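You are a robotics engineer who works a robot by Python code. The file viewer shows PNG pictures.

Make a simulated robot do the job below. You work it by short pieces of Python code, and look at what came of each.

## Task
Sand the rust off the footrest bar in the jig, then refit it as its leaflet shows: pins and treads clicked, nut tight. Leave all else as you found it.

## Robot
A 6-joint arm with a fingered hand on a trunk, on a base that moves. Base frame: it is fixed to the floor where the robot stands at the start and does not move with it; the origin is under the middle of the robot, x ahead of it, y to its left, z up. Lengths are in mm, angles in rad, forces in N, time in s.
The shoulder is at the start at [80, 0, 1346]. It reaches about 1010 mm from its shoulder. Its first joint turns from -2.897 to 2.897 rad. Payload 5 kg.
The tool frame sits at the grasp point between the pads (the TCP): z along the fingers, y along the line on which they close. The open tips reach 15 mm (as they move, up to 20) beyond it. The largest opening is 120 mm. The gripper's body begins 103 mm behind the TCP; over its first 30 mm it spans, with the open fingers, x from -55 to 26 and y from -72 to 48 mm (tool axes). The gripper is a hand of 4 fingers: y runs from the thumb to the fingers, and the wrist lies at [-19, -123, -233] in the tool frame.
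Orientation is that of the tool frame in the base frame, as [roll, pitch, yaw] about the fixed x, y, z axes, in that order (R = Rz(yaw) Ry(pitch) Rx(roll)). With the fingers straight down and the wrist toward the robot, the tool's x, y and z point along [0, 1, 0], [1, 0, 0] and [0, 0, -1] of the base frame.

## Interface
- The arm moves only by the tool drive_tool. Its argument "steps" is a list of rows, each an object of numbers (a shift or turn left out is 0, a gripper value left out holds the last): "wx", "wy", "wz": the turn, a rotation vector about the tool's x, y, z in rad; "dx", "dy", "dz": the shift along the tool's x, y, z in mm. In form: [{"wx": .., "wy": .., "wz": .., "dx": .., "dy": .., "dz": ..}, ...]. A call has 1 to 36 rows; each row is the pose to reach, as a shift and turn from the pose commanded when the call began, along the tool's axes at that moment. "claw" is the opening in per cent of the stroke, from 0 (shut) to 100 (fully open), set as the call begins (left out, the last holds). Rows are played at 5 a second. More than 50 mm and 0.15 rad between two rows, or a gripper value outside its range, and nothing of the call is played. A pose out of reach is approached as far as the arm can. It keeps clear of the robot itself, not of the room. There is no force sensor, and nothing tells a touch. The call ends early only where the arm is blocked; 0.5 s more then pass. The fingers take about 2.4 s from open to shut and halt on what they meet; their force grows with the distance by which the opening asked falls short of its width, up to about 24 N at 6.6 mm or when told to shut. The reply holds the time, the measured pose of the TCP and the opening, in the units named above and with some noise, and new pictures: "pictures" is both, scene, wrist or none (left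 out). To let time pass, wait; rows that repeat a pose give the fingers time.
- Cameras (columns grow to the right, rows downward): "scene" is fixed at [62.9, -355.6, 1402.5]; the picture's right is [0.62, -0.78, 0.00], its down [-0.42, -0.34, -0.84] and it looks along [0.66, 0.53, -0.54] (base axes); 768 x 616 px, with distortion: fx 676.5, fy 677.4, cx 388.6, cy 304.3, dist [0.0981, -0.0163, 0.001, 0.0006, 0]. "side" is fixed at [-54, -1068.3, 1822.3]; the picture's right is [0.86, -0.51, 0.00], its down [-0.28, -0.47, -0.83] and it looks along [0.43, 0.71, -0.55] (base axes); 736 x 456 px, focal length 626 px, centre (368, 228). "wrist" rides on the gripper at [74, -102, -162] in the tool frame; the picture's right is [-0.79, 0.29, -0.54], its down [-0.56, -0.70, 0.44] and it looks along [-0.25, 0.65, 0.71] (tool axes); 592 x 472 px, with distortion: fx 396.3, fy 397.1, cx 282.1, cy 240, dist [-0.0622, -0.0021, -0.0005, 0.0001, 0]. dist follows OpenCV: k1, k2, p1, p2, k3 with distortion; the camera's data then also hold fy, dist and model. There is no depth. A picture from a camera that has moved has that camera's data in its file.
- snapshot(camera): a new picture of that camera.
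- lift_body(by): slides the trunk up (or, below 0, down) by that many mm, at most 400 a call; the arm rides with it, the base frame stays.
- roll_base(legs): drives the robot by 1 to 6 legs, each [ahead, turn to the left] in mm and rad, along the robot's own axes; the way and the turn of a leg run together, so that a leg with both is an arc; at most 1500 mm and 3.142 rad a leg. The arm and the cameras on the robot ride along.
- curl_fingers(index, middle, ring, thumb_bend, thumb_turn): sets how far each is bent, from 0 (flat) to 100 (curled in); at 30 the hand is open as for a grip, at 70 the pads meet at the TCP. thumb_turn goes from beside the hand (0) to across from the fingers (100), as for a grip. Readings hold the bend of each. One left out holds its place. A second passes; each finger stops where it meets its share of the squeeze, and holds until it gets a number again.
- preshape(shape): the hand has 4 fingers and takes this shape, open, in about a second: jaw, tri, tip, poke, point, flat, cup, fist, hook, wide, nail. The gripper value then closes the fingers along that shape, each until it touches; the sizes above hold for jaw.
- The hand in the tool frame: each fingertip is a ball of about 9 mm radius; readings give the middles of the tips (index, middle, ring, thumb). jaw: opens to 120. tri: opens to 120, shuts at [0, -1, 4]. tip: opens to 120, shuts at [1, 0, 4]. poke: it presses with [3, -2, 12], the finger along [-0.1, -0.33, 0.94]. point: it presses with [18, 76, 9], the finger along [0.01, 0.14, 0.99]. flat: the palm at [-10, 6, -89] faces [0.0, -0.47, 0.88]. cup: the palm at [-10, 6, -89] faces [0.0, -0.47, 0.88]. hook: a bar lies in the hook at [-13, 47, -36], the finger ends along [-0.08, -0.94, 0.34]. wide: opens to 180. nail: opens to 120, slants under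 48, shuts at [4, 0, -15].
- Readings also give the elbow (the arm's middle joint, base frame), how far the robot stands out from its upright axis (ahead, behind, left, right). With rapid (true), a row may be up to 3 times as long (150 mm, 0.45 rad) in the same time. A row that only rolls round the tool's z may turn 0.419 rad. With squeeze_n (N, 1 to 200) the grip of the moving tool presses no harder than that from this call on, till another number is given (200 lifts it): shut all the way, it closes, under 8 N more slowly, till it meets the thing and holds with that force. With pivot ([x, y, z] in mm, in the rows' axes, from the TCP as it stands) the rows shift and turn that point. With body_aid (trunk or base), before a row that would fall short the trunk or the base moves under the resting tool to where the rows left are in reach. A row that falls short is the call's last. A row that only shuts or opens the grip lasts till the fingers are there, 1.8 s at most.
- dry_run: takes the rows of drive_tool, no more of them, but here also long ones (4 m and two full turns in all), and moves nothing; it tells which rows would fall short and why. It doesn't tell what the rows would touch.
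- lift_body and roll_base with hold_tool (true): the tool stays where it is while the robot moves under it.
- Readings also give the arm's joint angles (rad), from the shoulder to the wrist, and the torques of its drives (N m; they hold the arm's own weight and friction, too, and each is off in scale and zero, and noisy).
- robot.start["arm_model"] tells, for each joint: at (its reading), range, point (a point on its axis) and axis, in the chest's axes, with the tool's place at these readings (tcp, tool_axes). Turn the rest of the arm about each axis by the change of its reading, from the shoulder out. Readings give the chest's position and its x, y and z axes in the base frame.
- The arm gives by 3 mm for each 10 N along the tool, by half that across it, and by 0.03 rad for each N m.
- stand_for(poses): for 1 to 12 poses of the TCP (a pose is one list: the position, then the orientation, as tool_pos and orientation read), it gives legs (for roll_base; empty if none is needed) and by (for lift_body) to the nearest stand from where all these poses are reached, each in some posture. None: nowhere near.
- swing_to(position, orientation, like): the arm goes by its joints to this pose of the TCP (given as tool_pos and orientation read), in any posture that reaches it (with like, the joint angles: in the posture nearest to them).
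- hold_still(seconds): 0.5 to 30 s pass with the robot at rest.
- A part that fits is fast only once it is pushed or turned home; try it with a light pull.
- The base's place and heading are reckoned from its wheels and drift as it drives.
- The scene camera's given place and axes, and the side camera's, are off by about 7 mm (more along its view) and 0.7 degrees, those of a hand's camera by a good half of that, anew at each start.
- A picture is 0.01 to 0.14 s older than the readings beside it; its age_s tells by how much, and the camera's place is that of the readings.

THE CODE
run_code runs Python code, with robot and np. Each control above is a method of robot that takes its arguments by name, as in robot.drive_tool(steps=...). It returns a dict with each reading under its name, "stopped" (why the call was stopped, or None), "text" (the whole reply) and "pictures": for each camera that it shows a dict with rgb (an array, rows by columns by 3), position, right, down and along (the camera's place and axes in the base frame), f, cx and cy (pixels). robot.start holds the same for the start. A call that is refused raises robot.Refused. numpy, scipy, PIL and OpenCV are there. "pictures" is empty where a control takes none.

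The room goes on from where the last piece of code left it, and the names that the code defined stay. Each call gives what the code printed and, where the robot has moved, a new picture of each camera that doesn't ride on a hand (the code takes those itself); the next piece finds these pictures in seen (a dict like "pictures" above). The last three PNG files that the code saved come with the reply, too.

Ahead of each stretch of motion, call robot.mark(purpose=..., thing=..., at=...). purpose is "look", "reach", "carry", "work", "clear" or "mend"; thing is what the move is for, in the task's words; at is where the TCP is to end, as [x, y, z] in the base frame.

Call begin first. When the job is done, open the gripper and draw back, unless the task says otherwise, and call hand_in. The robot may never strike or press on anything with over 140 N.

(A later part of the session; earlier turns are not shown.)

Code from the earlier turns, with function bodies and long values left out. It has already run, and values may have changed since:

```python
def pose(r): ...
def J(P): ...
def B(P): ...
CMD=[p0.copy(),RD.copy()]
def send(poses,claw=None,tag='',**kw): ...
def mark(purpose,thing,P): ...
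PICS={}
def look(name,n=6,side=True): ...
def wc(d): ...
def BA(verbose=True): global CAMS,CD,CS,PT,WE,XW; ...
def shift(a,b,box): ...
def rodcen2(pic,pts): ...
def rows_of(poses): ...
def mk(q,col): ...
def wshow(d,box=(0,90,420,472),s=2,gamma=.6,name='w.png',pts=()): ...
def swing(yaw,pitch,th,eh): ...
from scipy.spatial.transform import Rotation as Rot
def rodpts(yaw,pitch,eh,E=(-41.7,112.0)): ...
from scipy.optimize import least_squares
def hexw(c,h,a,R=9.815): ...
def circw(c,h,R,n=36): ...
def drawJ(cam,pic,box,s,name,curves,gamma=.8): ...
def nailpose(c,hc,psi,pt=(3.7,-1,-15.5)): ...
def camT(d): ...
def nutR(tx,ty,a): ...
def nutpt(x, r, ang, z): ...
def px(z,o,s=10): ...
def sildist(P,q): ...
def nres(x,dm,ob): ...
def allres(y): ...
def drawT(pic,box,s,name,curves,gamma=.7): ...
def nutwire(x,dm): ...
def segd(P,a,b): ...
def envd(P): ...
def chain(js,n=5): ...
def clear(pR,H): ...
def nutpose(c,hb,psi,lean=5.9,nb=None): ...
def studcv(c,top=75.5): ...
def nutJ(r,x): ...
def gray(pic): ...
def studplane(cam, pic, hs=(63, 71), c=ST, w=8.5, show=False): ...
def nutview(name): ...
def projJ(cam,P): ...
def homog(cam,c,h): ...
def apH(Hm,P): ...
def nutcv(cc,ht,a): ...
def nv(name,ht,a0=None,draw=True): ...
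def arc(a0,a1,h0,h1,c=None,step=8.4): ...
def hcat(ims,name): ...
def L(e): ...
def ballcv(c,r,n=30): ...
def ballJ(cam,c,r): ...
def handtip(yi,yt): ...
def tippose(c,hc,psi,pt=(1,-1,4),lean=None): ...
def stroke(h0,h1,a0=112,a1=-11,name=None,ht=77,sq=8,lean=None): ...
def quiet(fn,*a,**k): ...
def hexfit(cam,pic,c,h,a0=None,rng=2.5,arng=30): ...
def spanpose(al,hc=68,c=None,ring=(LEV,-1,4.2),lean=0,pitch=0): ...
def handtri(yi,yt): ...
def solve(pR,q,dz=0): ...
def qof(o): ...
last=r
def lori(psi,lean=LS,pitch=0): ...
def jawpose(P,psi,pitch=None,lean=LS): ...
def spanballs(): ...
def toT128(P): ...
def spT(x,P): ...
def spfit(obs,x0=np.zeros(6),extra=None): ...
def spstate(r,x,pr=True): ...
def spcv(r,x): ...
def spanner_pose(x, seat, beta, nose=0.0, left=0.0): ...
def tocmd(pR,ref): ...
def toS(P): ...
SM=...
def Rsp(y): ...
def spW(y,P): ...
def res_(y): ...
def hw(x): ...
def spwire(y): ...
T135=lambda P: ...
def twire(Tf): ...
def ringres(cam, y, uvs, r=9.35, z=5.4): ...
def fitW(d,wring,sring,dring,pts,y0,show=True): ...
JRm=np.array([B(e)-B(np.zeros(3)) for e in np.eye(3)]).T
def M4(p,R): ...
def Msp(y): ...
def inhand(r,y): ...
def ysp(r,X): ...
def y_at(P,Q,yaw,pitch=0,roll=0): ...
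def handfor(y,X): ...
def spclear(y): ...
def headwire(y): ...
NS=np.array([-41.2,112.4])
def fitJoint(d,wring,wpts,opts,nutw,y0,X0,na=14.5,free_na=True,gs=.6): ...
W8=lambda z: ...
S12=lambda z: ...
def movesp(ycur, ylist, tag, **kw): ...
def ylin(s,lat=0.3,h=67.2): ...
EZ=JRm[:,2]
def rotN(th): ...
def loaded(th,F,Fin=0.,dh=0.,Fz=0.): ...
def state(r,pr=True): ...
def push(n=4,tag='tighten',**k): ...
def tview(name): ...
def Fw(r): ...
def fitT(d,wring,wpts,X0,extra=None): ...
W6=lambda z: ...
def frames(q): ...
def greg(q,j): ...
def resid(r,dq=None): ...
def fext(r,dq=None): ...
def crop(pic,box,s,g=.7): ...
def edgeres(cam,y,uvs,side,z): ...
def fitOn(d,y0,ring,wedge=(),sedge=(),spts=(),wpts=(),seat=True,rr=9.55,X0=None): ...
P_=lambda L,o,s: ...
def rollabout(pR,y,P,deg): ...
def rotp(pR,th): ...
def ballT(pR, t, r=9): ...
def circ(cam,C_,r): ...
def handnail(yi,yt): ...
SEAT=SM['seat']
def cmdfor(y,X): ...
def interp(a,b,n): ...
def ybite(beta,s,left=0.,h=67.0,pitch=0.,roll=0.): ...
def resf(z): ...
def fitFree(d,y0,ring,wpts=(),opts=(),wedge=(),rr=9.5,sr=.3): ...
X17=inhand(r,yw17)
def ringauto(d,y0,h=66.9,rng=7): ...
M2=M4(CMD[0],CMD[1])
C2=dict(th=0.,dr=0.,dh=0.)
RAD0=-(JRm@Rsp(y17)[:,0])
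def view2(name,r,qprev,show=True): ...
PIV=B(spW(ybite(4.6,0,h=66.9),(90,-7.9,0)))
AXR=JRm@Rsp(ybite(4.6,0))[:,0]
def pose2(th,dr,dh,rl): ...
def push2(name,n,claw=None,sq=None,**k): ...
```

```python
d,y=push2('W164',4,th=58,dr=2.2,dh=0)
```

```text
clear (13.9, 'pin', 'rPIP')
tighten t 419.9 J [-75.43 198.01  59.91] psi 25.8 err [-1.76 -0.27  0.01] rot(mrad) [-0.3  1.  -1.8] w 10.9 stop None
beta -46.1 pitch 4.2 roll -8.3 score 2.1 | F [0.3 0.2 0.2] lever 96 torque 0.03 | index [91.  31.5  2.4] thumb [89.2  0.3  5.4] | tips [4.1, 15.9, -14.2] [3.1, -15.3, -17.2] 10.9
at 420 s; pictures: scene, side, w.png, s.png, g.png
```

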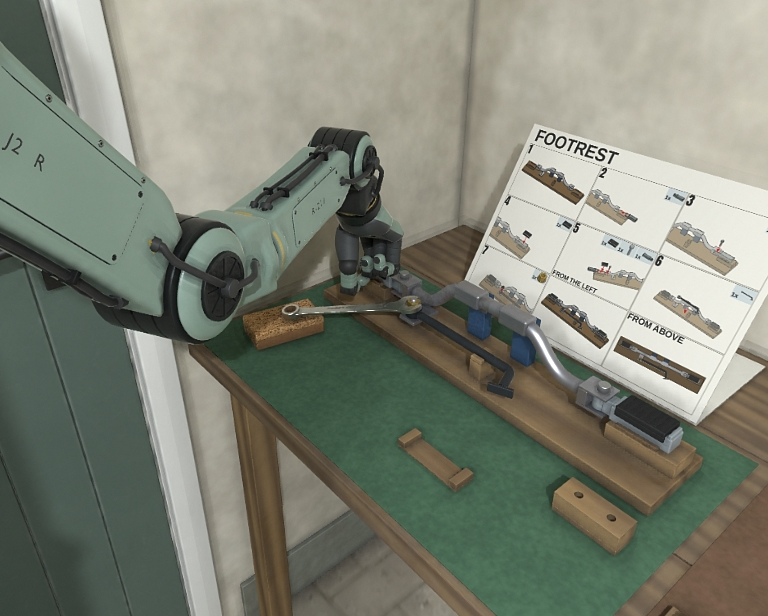

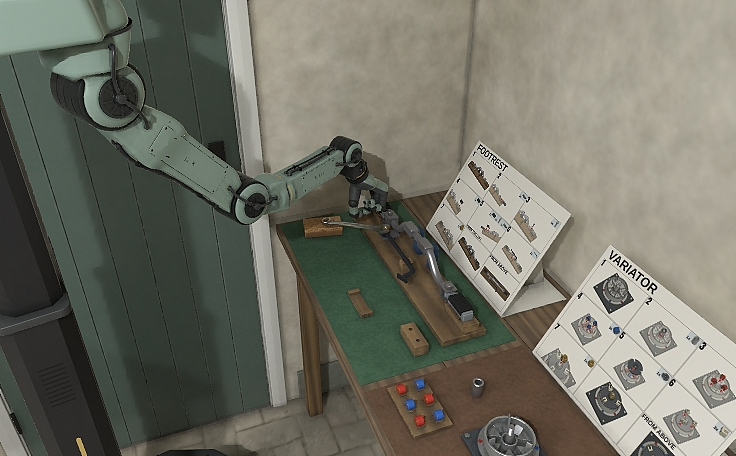

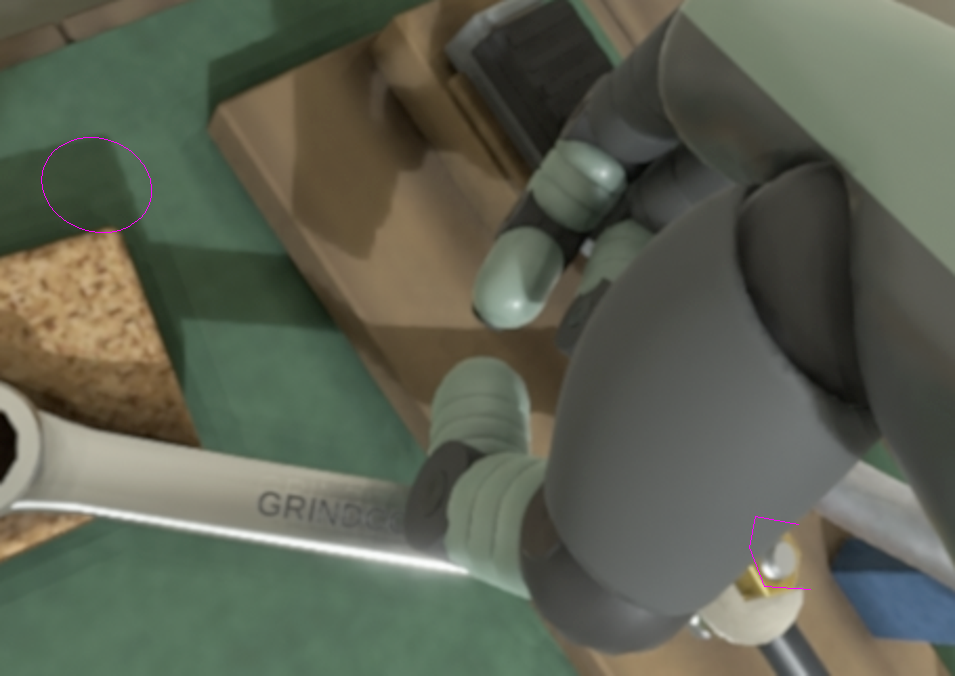

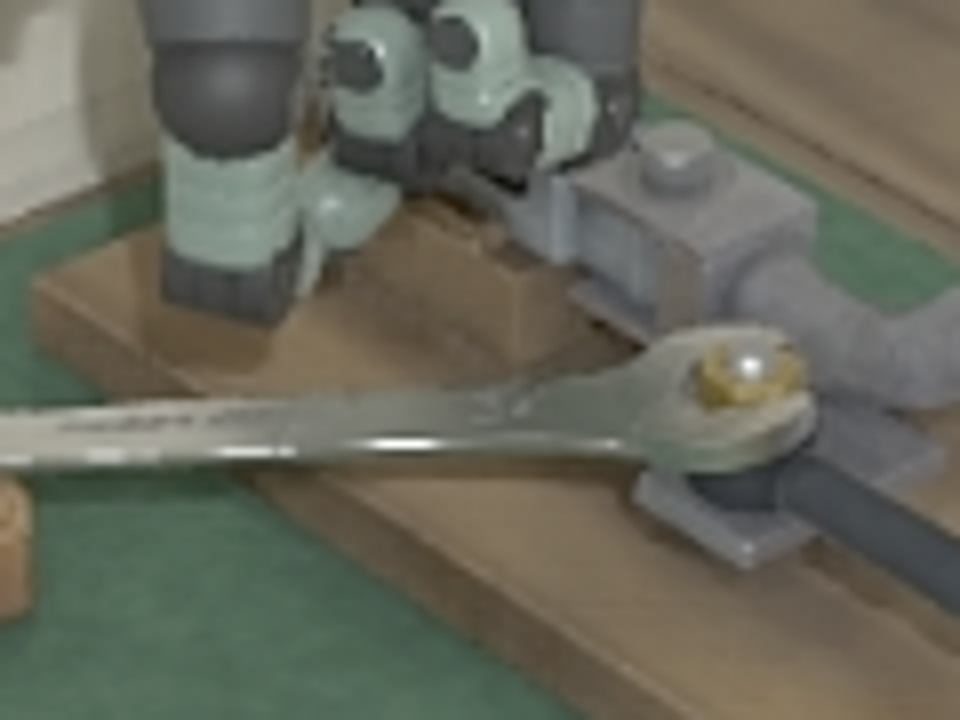

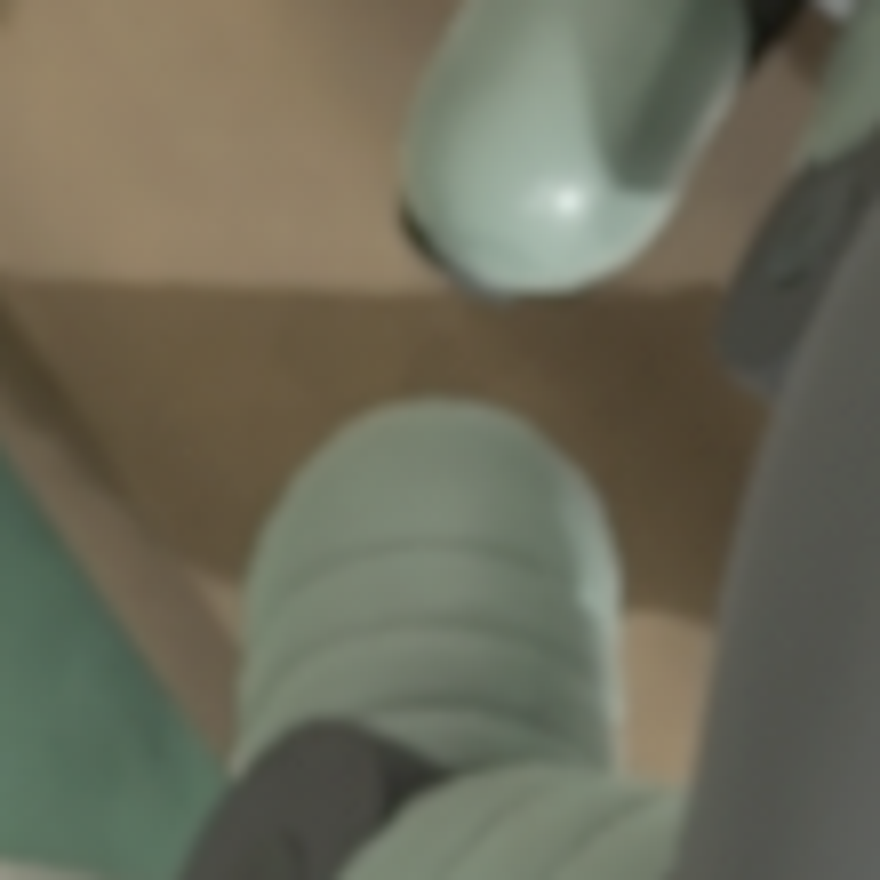

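```python
d=PICS['W164']; c=wc(d); r=last
crop(d['S'],(235,285,335,360),10,.8).save('s.png')
crop(d['S'],(380,280,440,330),16,.7).save('s2.png')
crop(d['D'],(298,205,398,250),11,.8).save('d.png')
print('block shift',shift(PICS['W151']['S'],d['S'],(300,322,328,345)),shift(PICS['W151']['D'],d['D'],(303,226,343,240)))
print('stand shift',shift(PICS['W151']['S'],d['S'],(470,345,520,400)))
```

```text
block shift (array([0., 0.]), 0.9524035453796387) (array([0., 0.]), 0.7048465013504028)
stand shift (array([0., 0.]), 0.9955349564552307)
at 420 s; pictures: s.png, s2.png, d.png
```

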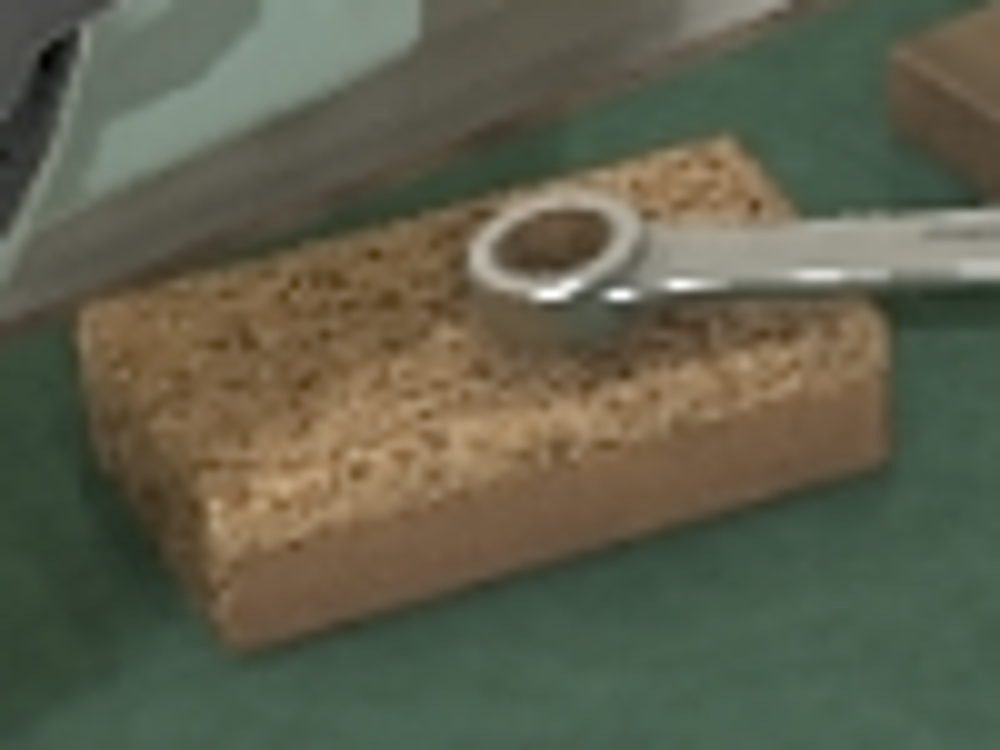

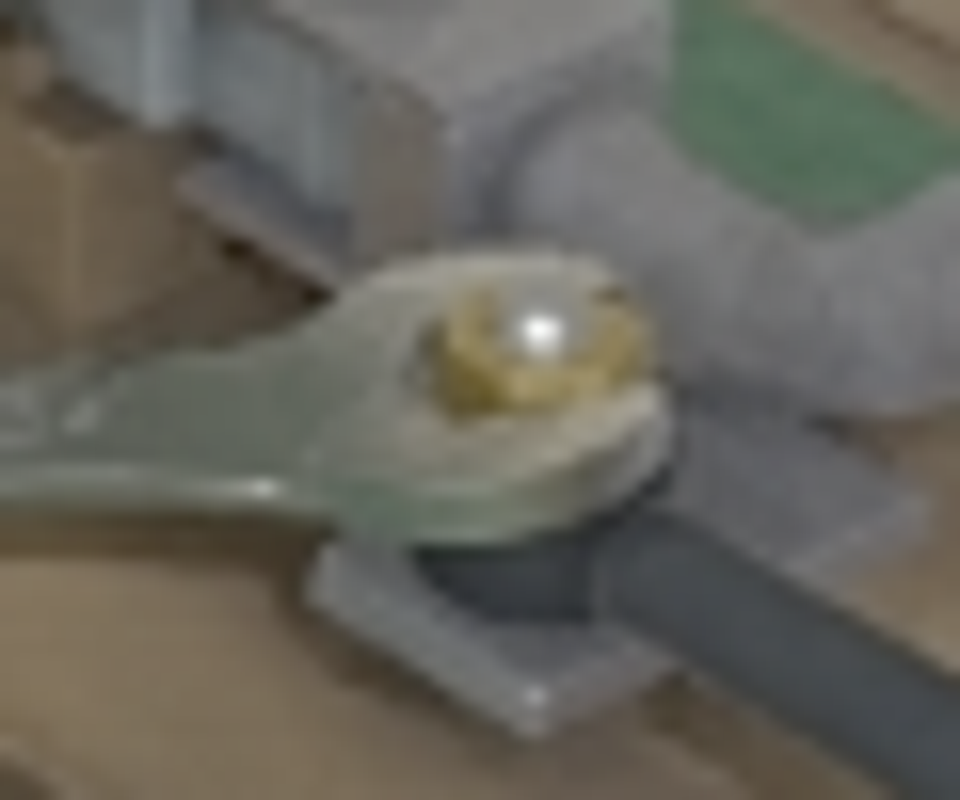

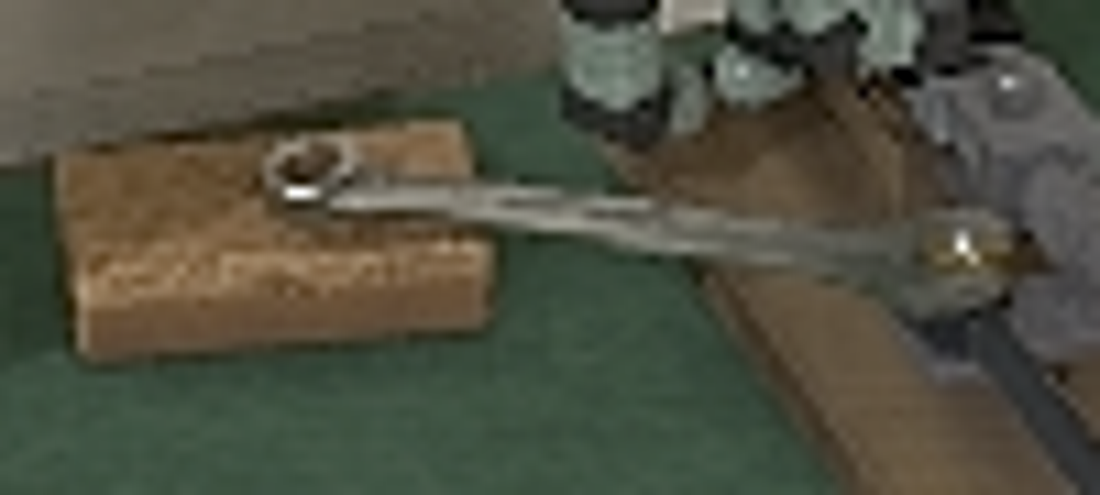

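```python
oW=(50,150)
drawJ(c,d['W'],(20,310,140,420),8,'w.png',[],gamma=.8)
drawJ(c,d['W'],(375,385,455,465),12,'w3.png',[],gamma=.8)
```

```text
at 420 s; pictures: w.png, w3.png
```

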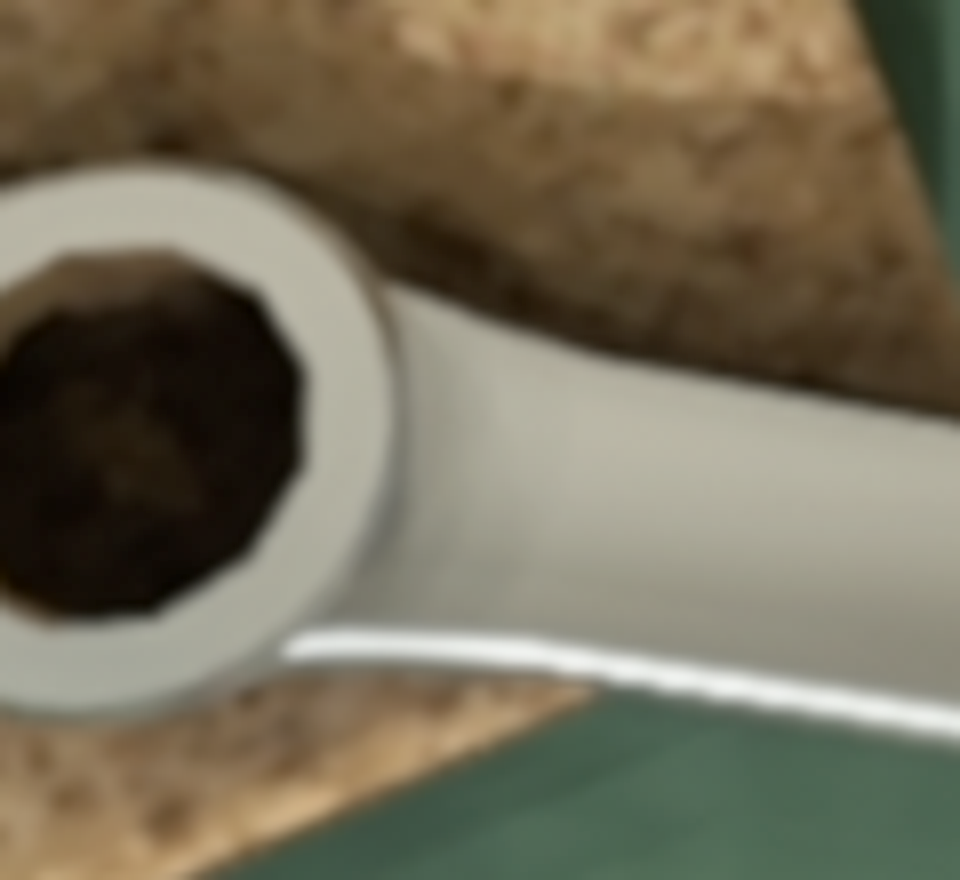

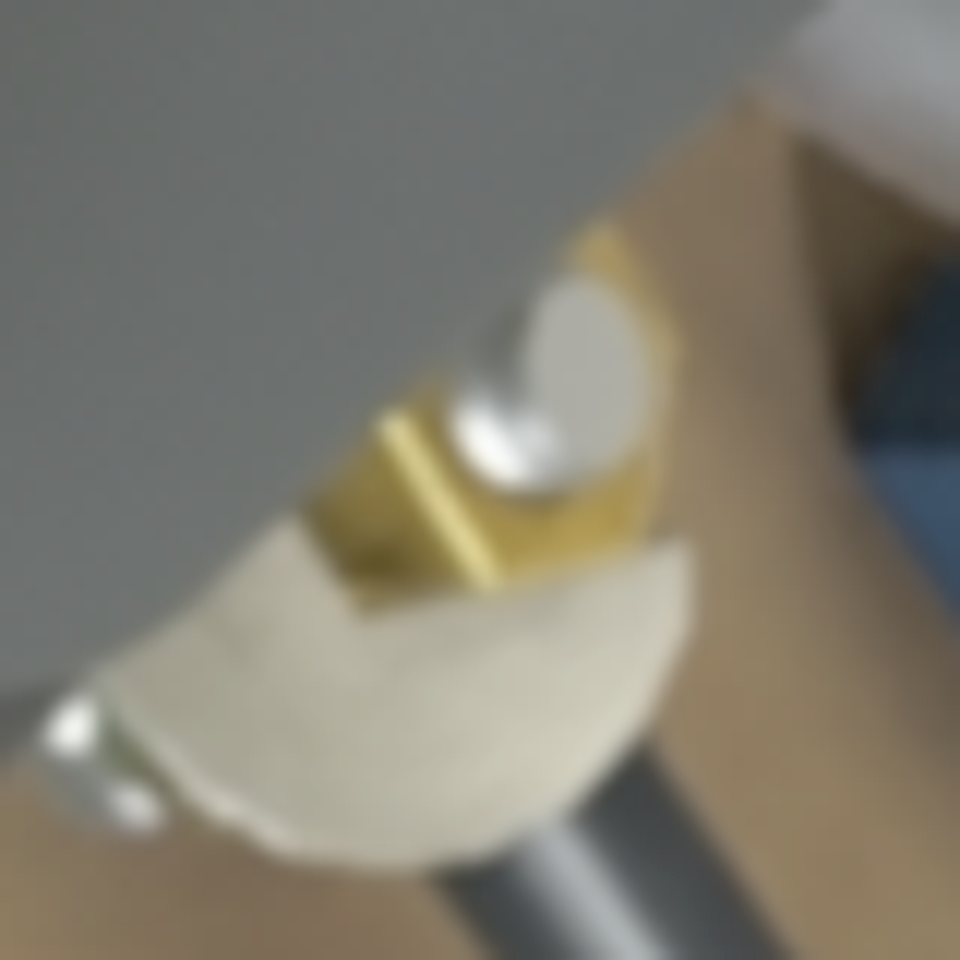

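```python
ring=P_([(62,256),(172,250),(260,292),(305,372),(302,468),(250,558),(155,615),(50,627)],(20,310),8)
o4=(375,385); oS2=(380,280)
def fitStatic(d,y0,ring,wp,op,nw,na):
    c=wc(d)
    def resf(z):
        y=z[:6]; e=z[6:9]; yw=y.copy(); yw[:3]-=e
        o=list(ringres(c,yw,ring,r=9.5)/.25)
        for k,uv,s in wp: o+=list((projJ(c,np.array([spW(yw,SM[k])]))[0]-uv)/s)
        for cm,k,uv,s in op: o+=list((projJ(cm,np.array([spW(y,SM[k])]))[0]-uv)/s)
        H=projJ(c,hexw(NS,71.4,z[9]+30,9.85)[:6]-e)
        for uv in nw: o+=list((H[np.argmin(np.linalg.norm(H-uv,axis=1))]-uv)/.8)
        o+=list(e/1.0); return o
    s_=least_squares(resf,np.r_[y0,0,0,0,na]); z=s_.x; print('y,e,nut',z.round(1),'sd',np.sqrt(np.diag(np.linalg.inv(s_.jac.T@s_.jac))).round(2)); print('res',np.round(s_.fun,1))
    y=z[:6]; st=spW(y,SEAT); be=y[3]+13.9; f_=np.array([np.cos(np.radians(be)),np.sin(np.radians(be))])
    print('seat',st.round(1),'along',round((st[:2]-NS)@f_,1),'left',round((st[:2]-NS)@[-f_[1],f_[0]],1),'beta',round(be,1))
    return y,z[6:9],z[9]
y0=ybite(-28,2,h=66,pitch=-8)
yS,eS,aS=fitStatic(d,y0,ring,[('Bt',px((692,540),o4,12),1.),('Bq',px((365,620),o4,12),1.)],
  [(CS,'ring',px((555,242),(235,285),10),.4),(CD,'ring',px((310,167),(298,205),11),.5),(CS,'At',px((620,285),oS2,16),.8),(CS,'Bt',px((655,385),oS2,16),.8),(CS,'Bq',px((470,420),oS2,16),.8)],
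  P_([(608,218),(683,350),(640,545),(483,598),(378,420)],o4,12),57)
yw=yS.copy(); yw[:3]-=eS
drawJ(c,d['W'],(375,385,455,465),12,'w3.png',headwire(yw)+nutcv(NS-eS[:2],71.4-eS[2],aS),gamma=.8)
drawJ(CS,d['S'],(270,280,430,335),7,'s.png',spwire(yS),gamma=.7)
drawJ(c,d['W'],(20,280,340,460),3.4,'w.png',spwire(yw),gamma=.8)
for x in (0,25,48,70,92): print(x,spW(yS,(x,0,0)).round(1))
```

```text
y,e,nut [-169.6  250.6   50.3  -50.9   -7.7  162.9    1.1    1.4   -0.3   53.9] sd [0.33 0.3  0.68 0.11 0.26 1.7  0.3  0.28 0.38 1.24]
res [  3.3   2.9   1.4  -0.8  -0.6   1.6   2.5   2.8   3.1   8.9   1.1 -12.2  -0.4  -1.7  -0.   -1.2  -3.4  11.6   0.    0.3  -0.4  -3.2  -3.2  -3.9  -0.2   1.5
   0.    3.1   0.6   0.5   0.2  -1.    1.1   1.4  -0.3]
seat [-54.2 108.1  75.1] along -7.8 left -11.3 beta -37.0
0 [-169.6  250.6   50.3]
25 [-154.   231.3   53.6]
48 [-139.6  213.6   56.7]
70 [-125.8  196.7   59.6]
92 [-112.1  179.8   62.6]
at 420 s; pictures: w3.png, s.png, w.png
```

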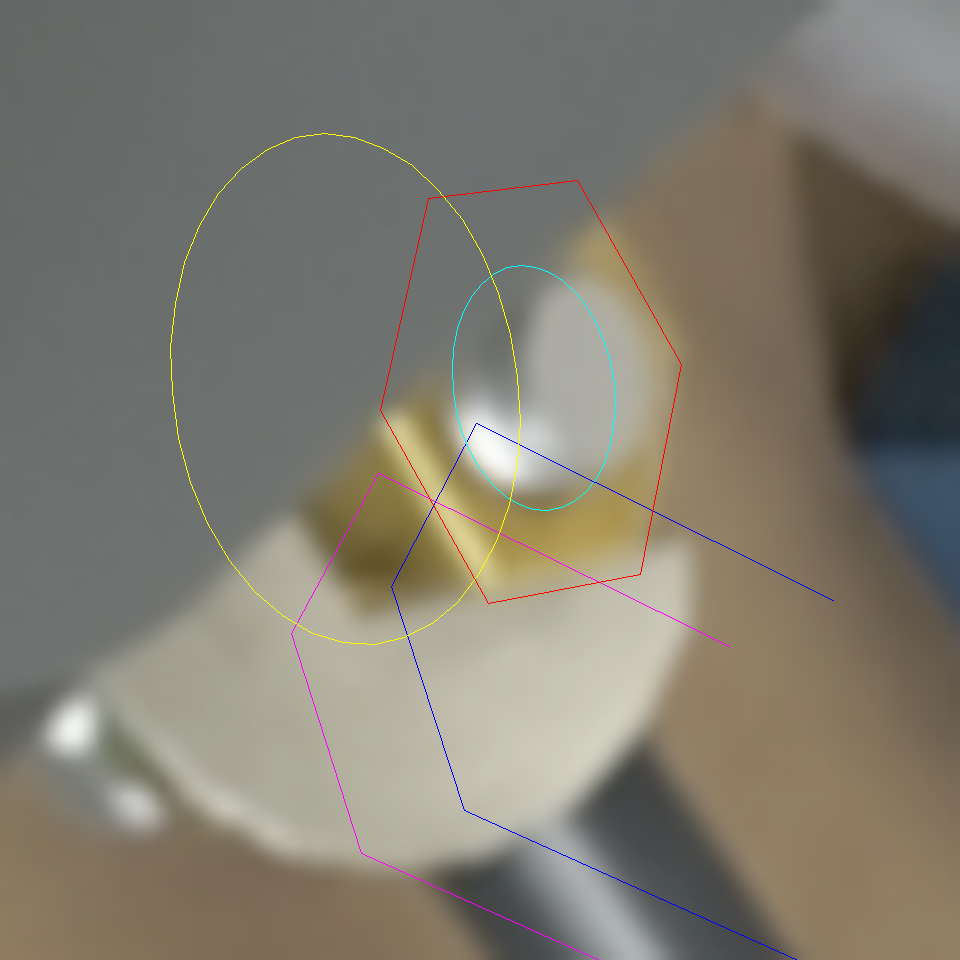

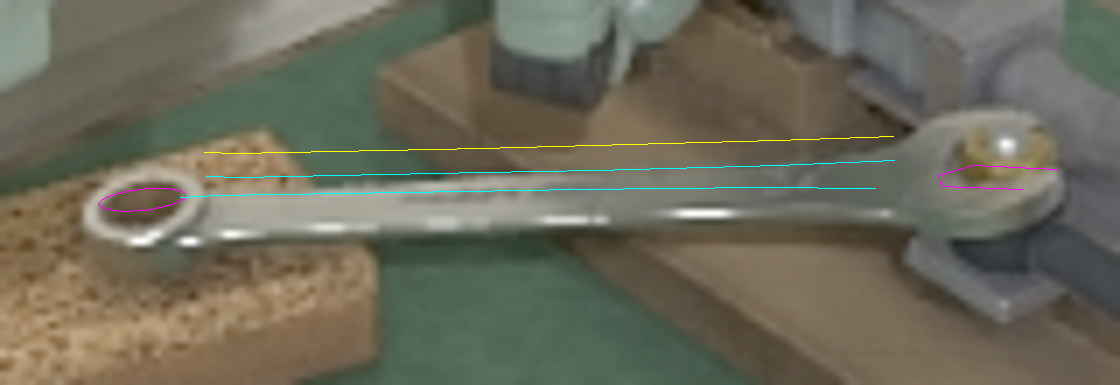

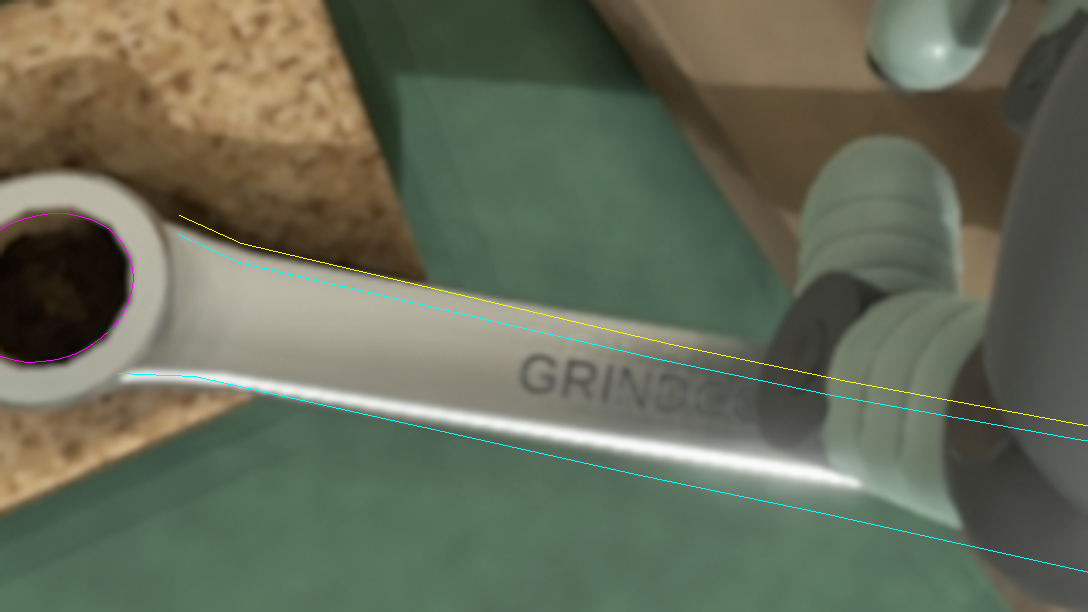

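```python
wp=[('Bt',px((692,540),o4,12),1.),('Bq',px((365,620),o4,12),1.)]
op=[(CS,'ring',px((555,242),(235,285),10),.4),(CD,'ring',px((310,167),(298,205),11),.5),(CS,'At',px((620,285),oS2,16),.8),(CS,'Bt',px((655,385),oS2,16),.8),(CS,'Bq',px((470,420),oS2,16),.8)]
nw=P_([(608,218),(683,350),(640,545),(483,598),(378,420)],o4,12)
y1,_,_=fitStatic(d,ybite(-33,2,h=66,pitch=-8),[],wp,op,nw,54)
yS,eS,aS=fitStatic(d,y1,ring,wp,op,nw,54)
yw=yS.copy(); yw[:3]-=eS
drawJ(c,d['W'],(375,385,455,465),12,'w3.png',headwire(yw)+nutcv(NS-eS[:2],71.4-eS[2],aS),gamma=.8)
drawJ(CS,d['S'],(270,280,430,335),7,'s.png',spwire(yS),gamma=.7)
drawJ(c,d['W'],(20,280,340,460),3.4,'w.png',spwire(yw),gamma=.8)
for x in (0,25,48,70,92): print(x,spW(yS,(x,0,0)).round(1))
```

```text
y,e,nut [-169.7  248.4   38.6  -47.    -8.1    3.4    0.6    1.8   -0.    53.7] sd [1.25 1.32 1.27 0.56 0.46 4.79 0.55 0.51 0.68 1.24]
res [ 0.4 -0.1 -0.1 -0.1 -0.   0.2  0.  -0.4 -0.1  0.2  0.6 -0.1 -0.8  0.5 -2.8 -4.   0.2  1.4  0.4  2.9  1.   0.3  0.7 -1.2  0.6  1.8 -0. ]
seat [-44.5 114.7  64.8] along -4.0 left 0.2 beta -33.1
y,e,nut [-169.8  248.6   38.6  -47.    -8.2    3.     1.1    1.3   -0.6   53.7] sd [0.41 0.36 0.67 0.13 0.28 3.94 0.3  0.28 0.38 1.24]
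res [ 0.1 -0.1  0.2 -0.2 -0.2  0.2 -0.2  0.2  0.4 -0.1 -0.3 -0.  -0.3  0.1 -0.  -0.5 -0.2  0.2  0.4 -0.2 -1.   0.4 -2.8 -4.1  0.2  1.4  0.4  3.   0.9  0.3  0.6
 -1.2  1.1  1.3 -0.6]
seat [-44.6 114.8  64.9] along -4.2 left 0.2 beta -33.1
0 [-169.8  248.6   38.6]
25 [-152.9  230.5   42.2]
48 [-137.3  213.8   45.4]
70 [-122.5  197.9   48.6]
92 [-107.6  182.    51.7]
at 420 s; pictures: w3.png, s.png, w.png
```

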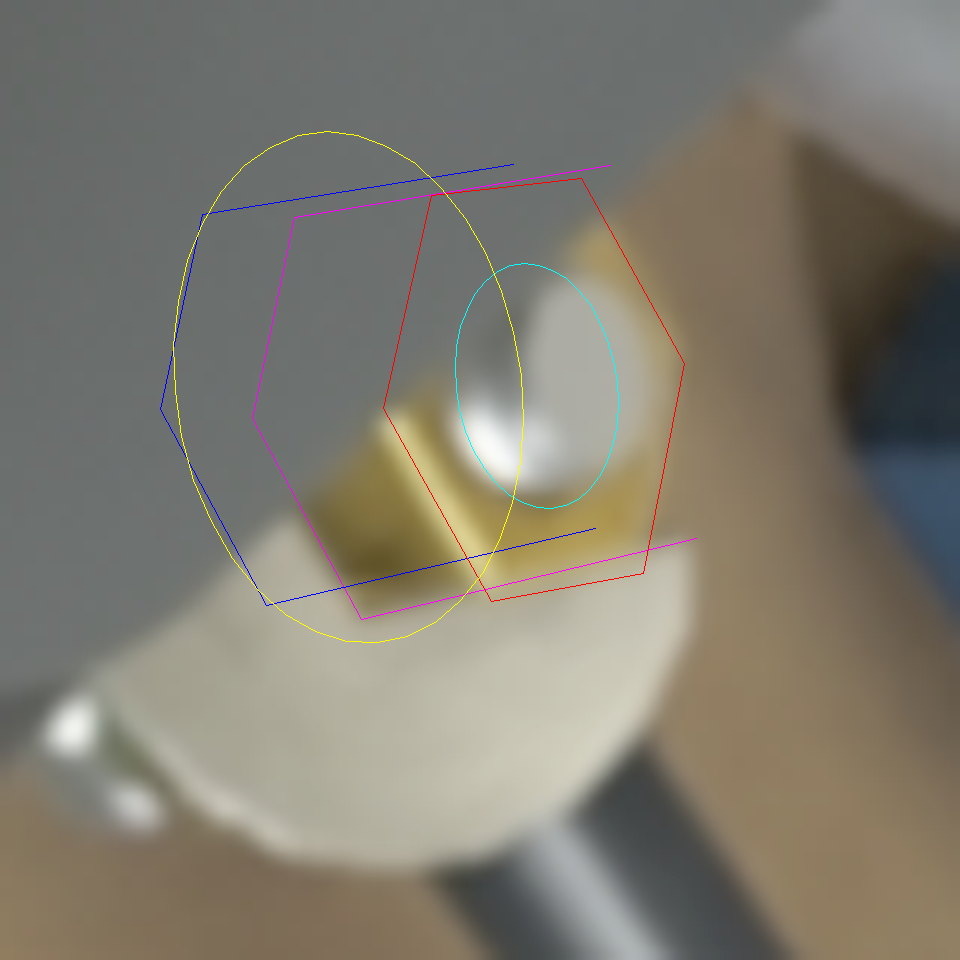

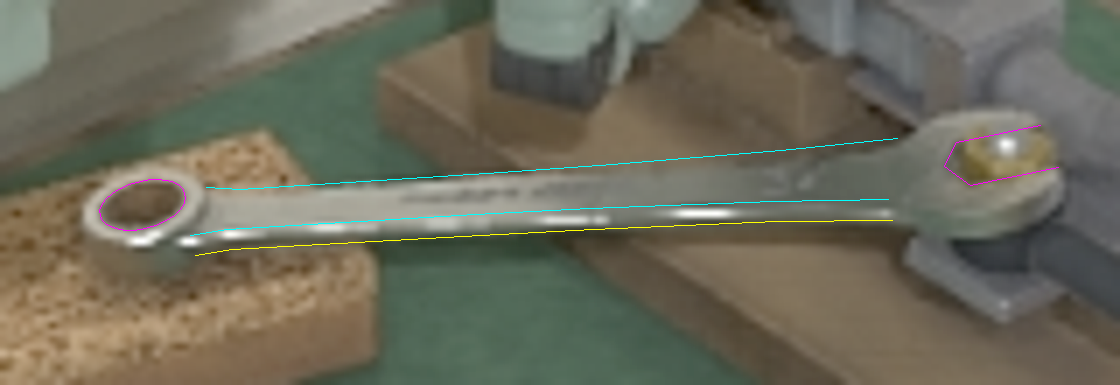

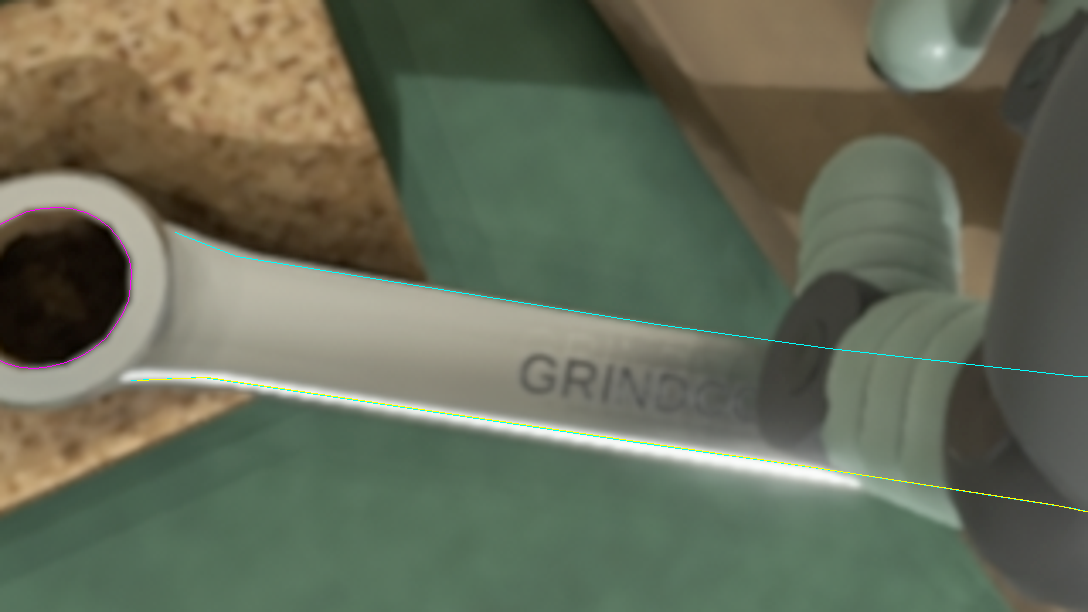

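```python
def spcloud(y):
    P=[(x,s*(hw(x)-2.5),0) for x in np.arange(14,168,3) for s in (-1,0,1)]
    return np.array([spW(y,p) for p in P])
def spdist(pR,H,y):
    p,R=pR; P=np.array([J(p+R@h[0]) for h in H]); rr=np.array([h[1] for h in H]); Q_=spcloud(y)
    D=np.linalg.norm(P[:,None]-Q_[None],axis=2).min(1)-rr-2.7; i=np.argmin(D); return round(float(D[i]),1),H[i][2]
XG=X17.copy(); XG[1,3]+=1.7; XG[2,3]-=1.3
ySl=yS.copy(); ySl[5]=2.
Xi=np.linalg.inv(XG); print('closed tips in spanner',(Xi@[5,12.5,-14.7,1])[:3].round(1),(Xi@[3.5,-17.5,-15.5,1])[:3].round(1))
OFF=JRm@np.array([-1.5,0.2,0.0])
G=cmdfor(ySl,XG); print('grip',J(G[0]).round(1),(JRm.T@G[1]).round(2))
up=lambda pR,z:(pR[0]+z*EZ,pR[1])
mid=interp((CMD[0],CMD[1]),G,5)
ps=[up(mid[0],7),up(mid[1],14),up(mid[2],18),up(mid[3],19),up(G,16),up(G,8),up(G,2.5),G]
ps[0]=(CMD[0]+(mid[0][0]-CMD[0])*.3+6*EZ,mid[0][1])
print('now',spdist(pose(last),handnail(15.5,-16),yS))
for pR in ps: print(J(pR[0]).round(1),clear(pR,handnail(24.5,-25.5)),spdist((pR[0]+OFF,pR[1]),handnail(24.5,-25.5),yS))
print(robot.dry_run(steps=rows_of(ps))['text'][:40])
# third stroke
def handpush(beta,x,lean,yt=-18.):
    y=ybite(beta,0,h=66.5); X=X17.copy(); X[:3,3]-=X[:3,0]*(x-91)
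    pR=handfor(y,X); return rollabout(pR,y,(x,-7.9,0),lean)
for b,x,l in ((23.7,91,0),(18,91,22),(18,25,22),(0,25,22),(-20,25,22),(-40,25,22),(-55,25,22),(-62,25,22),(-70,25,22),(-55,91,-3)):
    pR=handpush(b,x,l); cam=J(pR[0]+pR[1]@[74,-102,-162]); wr=J(pR[0]+pR[1]@[-19,-123,-233])
    print(b,x,l,J(pR[0]).round(0),clear(pR,handnail(16,-19)),'cam',cam.round(0),'wrist',wr.round(0),robot.dry_run(steps=rows_of([pR]))['text'].split('\n')[0][:70],solve(pR,last['joint angles'],0)[0])
```

```text
closed tips in spanner [88.8 15.6  7. ] [ 91.9 -14.2   8.8]
grip [-101.4  181.4   44.9] [[-0.71  0.69  0.1 ]
 [ 0.69  0.72 -0.1 ]
 [-0.14 -0.01 -0.99]]
now (16.8, 'tIP')
[-75.3 197.3  65. ] (15.3, 'tread', 'iDIP') (19.5, 'ttip')
[-84.8 191.5  67.9] (28.0, 'tread', 'iDIP') (21.6, 'ttip')
[-90.3 188.2  68.9] (36.6, 'tread', 'rPIP') (22.2, 'ttip')
[-95.9 184.8  66.9] (40.9, 'tread', 'rPIP') (20.9, 'ttip')
[-101.4  181.4   60.9] (43.6, 'tread', 'rPIP') (17.9, 'ttip')
[-101.4  181.4   52.9] (39.7, 'tread', 'rPIP') (11.8, 'ttip')
[-101.4  181.4   47.4] (36.0, 'board', 'itip') (8.4, 'ttip')
[-101.4  181.4   44.9] (33.7, 'board', 'itip') (7.1, 'ttip')
every row is in reach
fingertips at the 
23.7 91 0 [-131.  101.   60.] (56.3, 'plate', 'rPIP') cam [-182.   -9.  226.] wrist [-87.  -7. 297.] every row is in reach [-0.05  0.59  0.    1.    0.61 -1.59 -1.57]
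18 91 22 [-132.  112.   66.] (61.4, 'rod', 'rDIP') cam [-189.  -48.  181.] wrist [-93. -80. 243.] every row is in reach [ 0.07  0.56  0.    0.89  1.   -1.51 -1.7 ]
18 25 22 [-198.  107.   66.] (111.5, 'plate', 'rDIP') cam [-255.  -53.  181.] wrist [-159.  -85.  243.] every row is in reach [ 0.07  0.35  0.    1.23  1.   -1.58 -1.59]
0 25 22 [-192.  156.   66.] (110.3, 'plate', 'rPIP') cam [-296.   22.  181.] wrist [-214.  -39.  243.] every row is in reach [-0.04  0.22  0.    1.42  0.94 -1.26 -1.3 ]
-20 25 22 [-168.  205.   66.] (95.9, 'board', 'rPIP') cam [-311.  114.  181.] wrist [-255.   29.  243.] every row is in reach [-0.21  0.17  0.    1.49  0.69 -0.89 -0.89]
-40 25 22 [-129.  242.   66.] (73.8, 'board', 'itip') cam [-295.  206.  181.] wrist [-271.  107.  243.] every row is in reach [-0.38  0.22  0.    1.41  0.17 -0.65 -0.22]
-55 25 22 [-92. 261.  66.] (50.6, 'tread', 'rPIP') cam [-262.  269.  181.] wrist [-264.  167.  243.] every row is in reach [-0.47  0.33  0.    1.26 -0.34 -0.64  0.38]
-62 25 22 [-74. 266.  66.] (35.5, 'tread', 'iDIP') cam [-241.  294.  181.] wrist [-256.  194.  243.] every row is in reach [-0.5   0.39  0.    1.16 -0.54 -0.67  0.63]
-70 25 22 [-52. 269.  66.] (20.3, 'tread', 'iDIP') cam [-214.  320.  181.] wrist [-243.  223.  243.] every row is in reach [-0.53  0.48  0.    1.02 -0.73 -0.72  0.89]
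-55 91 -3 [-70. 198.  60.] (13.2, 'tread', 'iDIP') cam [-180.  229.  230.] wrist [-155.  138.  302.] every row is in reach [-0.32  0.54  0.    1.09 -0.04 -1.08  0.08]
at 420 s; pictures: scene, side
```

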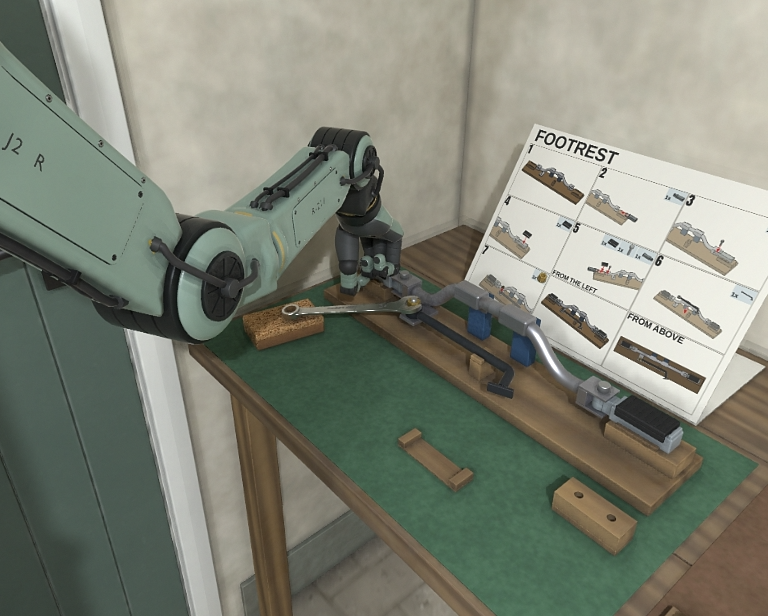

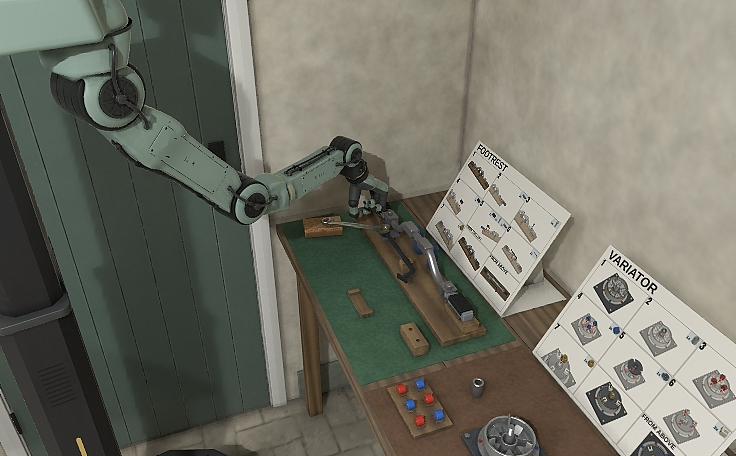

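```python
ps=[up(mid[0],1.5),up(mid[1],4.5),up(mid[2],7.5),up(mid[3],9),up(G,7),up(G,2),G]
for pR in ps: print(J(pR[0]).round(1),clear(pR,handnail(24.5,-25.5)),spdist((pR[0]+OFF,pR[1]),handnail(24.5,-25.5),yS))
assert min(spdist((pR[0]+OFF,pR[1]),handnail(24.5,-25.5),yS)[0] for pR in ps)>5
assert robot.dry_run(steps=rows_of(ps))['text'].startswith('every')
mark('mend','spanner',J(G[0]))
r=send(ps,22,'to spanner'); print(r['fingertips'])
d=look('W165'); c=wc(d)
drawJ(c,d['W'],(72,172,172,252),10,'w.png',spwire(yS),gamma=.7)
drawJ(c,d['W'],(375,372,485,467),9,'w3.png',headwire(yS)+nutcv(NS,71.4,53.7),gamma=.7)
drawJ(c,d['W'],(200,230,350,400),6,'w2.png',spwire(yS),gamma=.7)
```

```text
[-79.2 194.9  58.4] (15.6, 'tread', 'iDIP') (12.7, 'ttip')
[-84.8 191.5  58.4] (23.9, 'tread', 'rPIP') (12.2, 'ttip')
[-90.3 188.2  58.4] (29.5, 'tread', 'rPIP') (11.9, 'ttip')
[-95.9 184.8  56.9] (34.9, 'tread', 'rPIP') (11.6, 'ttip')
[-101.4  181.4   51.9] (39.3, 'tread', 'rPIP') (11.1, 'ttip')
[-101.4  181.4   46.9] (35.5, 'board', 'itip') (8.1, 'ttip')
[-101.4  181.4   44.9] (33.7, 'board', 'itip') (7.1, 'ttip')
to spanner t 421.7 J [-102.71  180.61   45.01] psi 46.3 err [-1.27 -0.79  0.1 ] rot(mrad) [ 2.6  0.7 -3. ] w 25.3 stop None
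[[4.2, 22.8, -13.9], [-10.8, -3.6, -55.6], [-32.9, -8.0, -65.7], [3.3, -22.6, -15.7]]
at 422 s; pictures: scene, side, w.png, w3.png, w2.png
```

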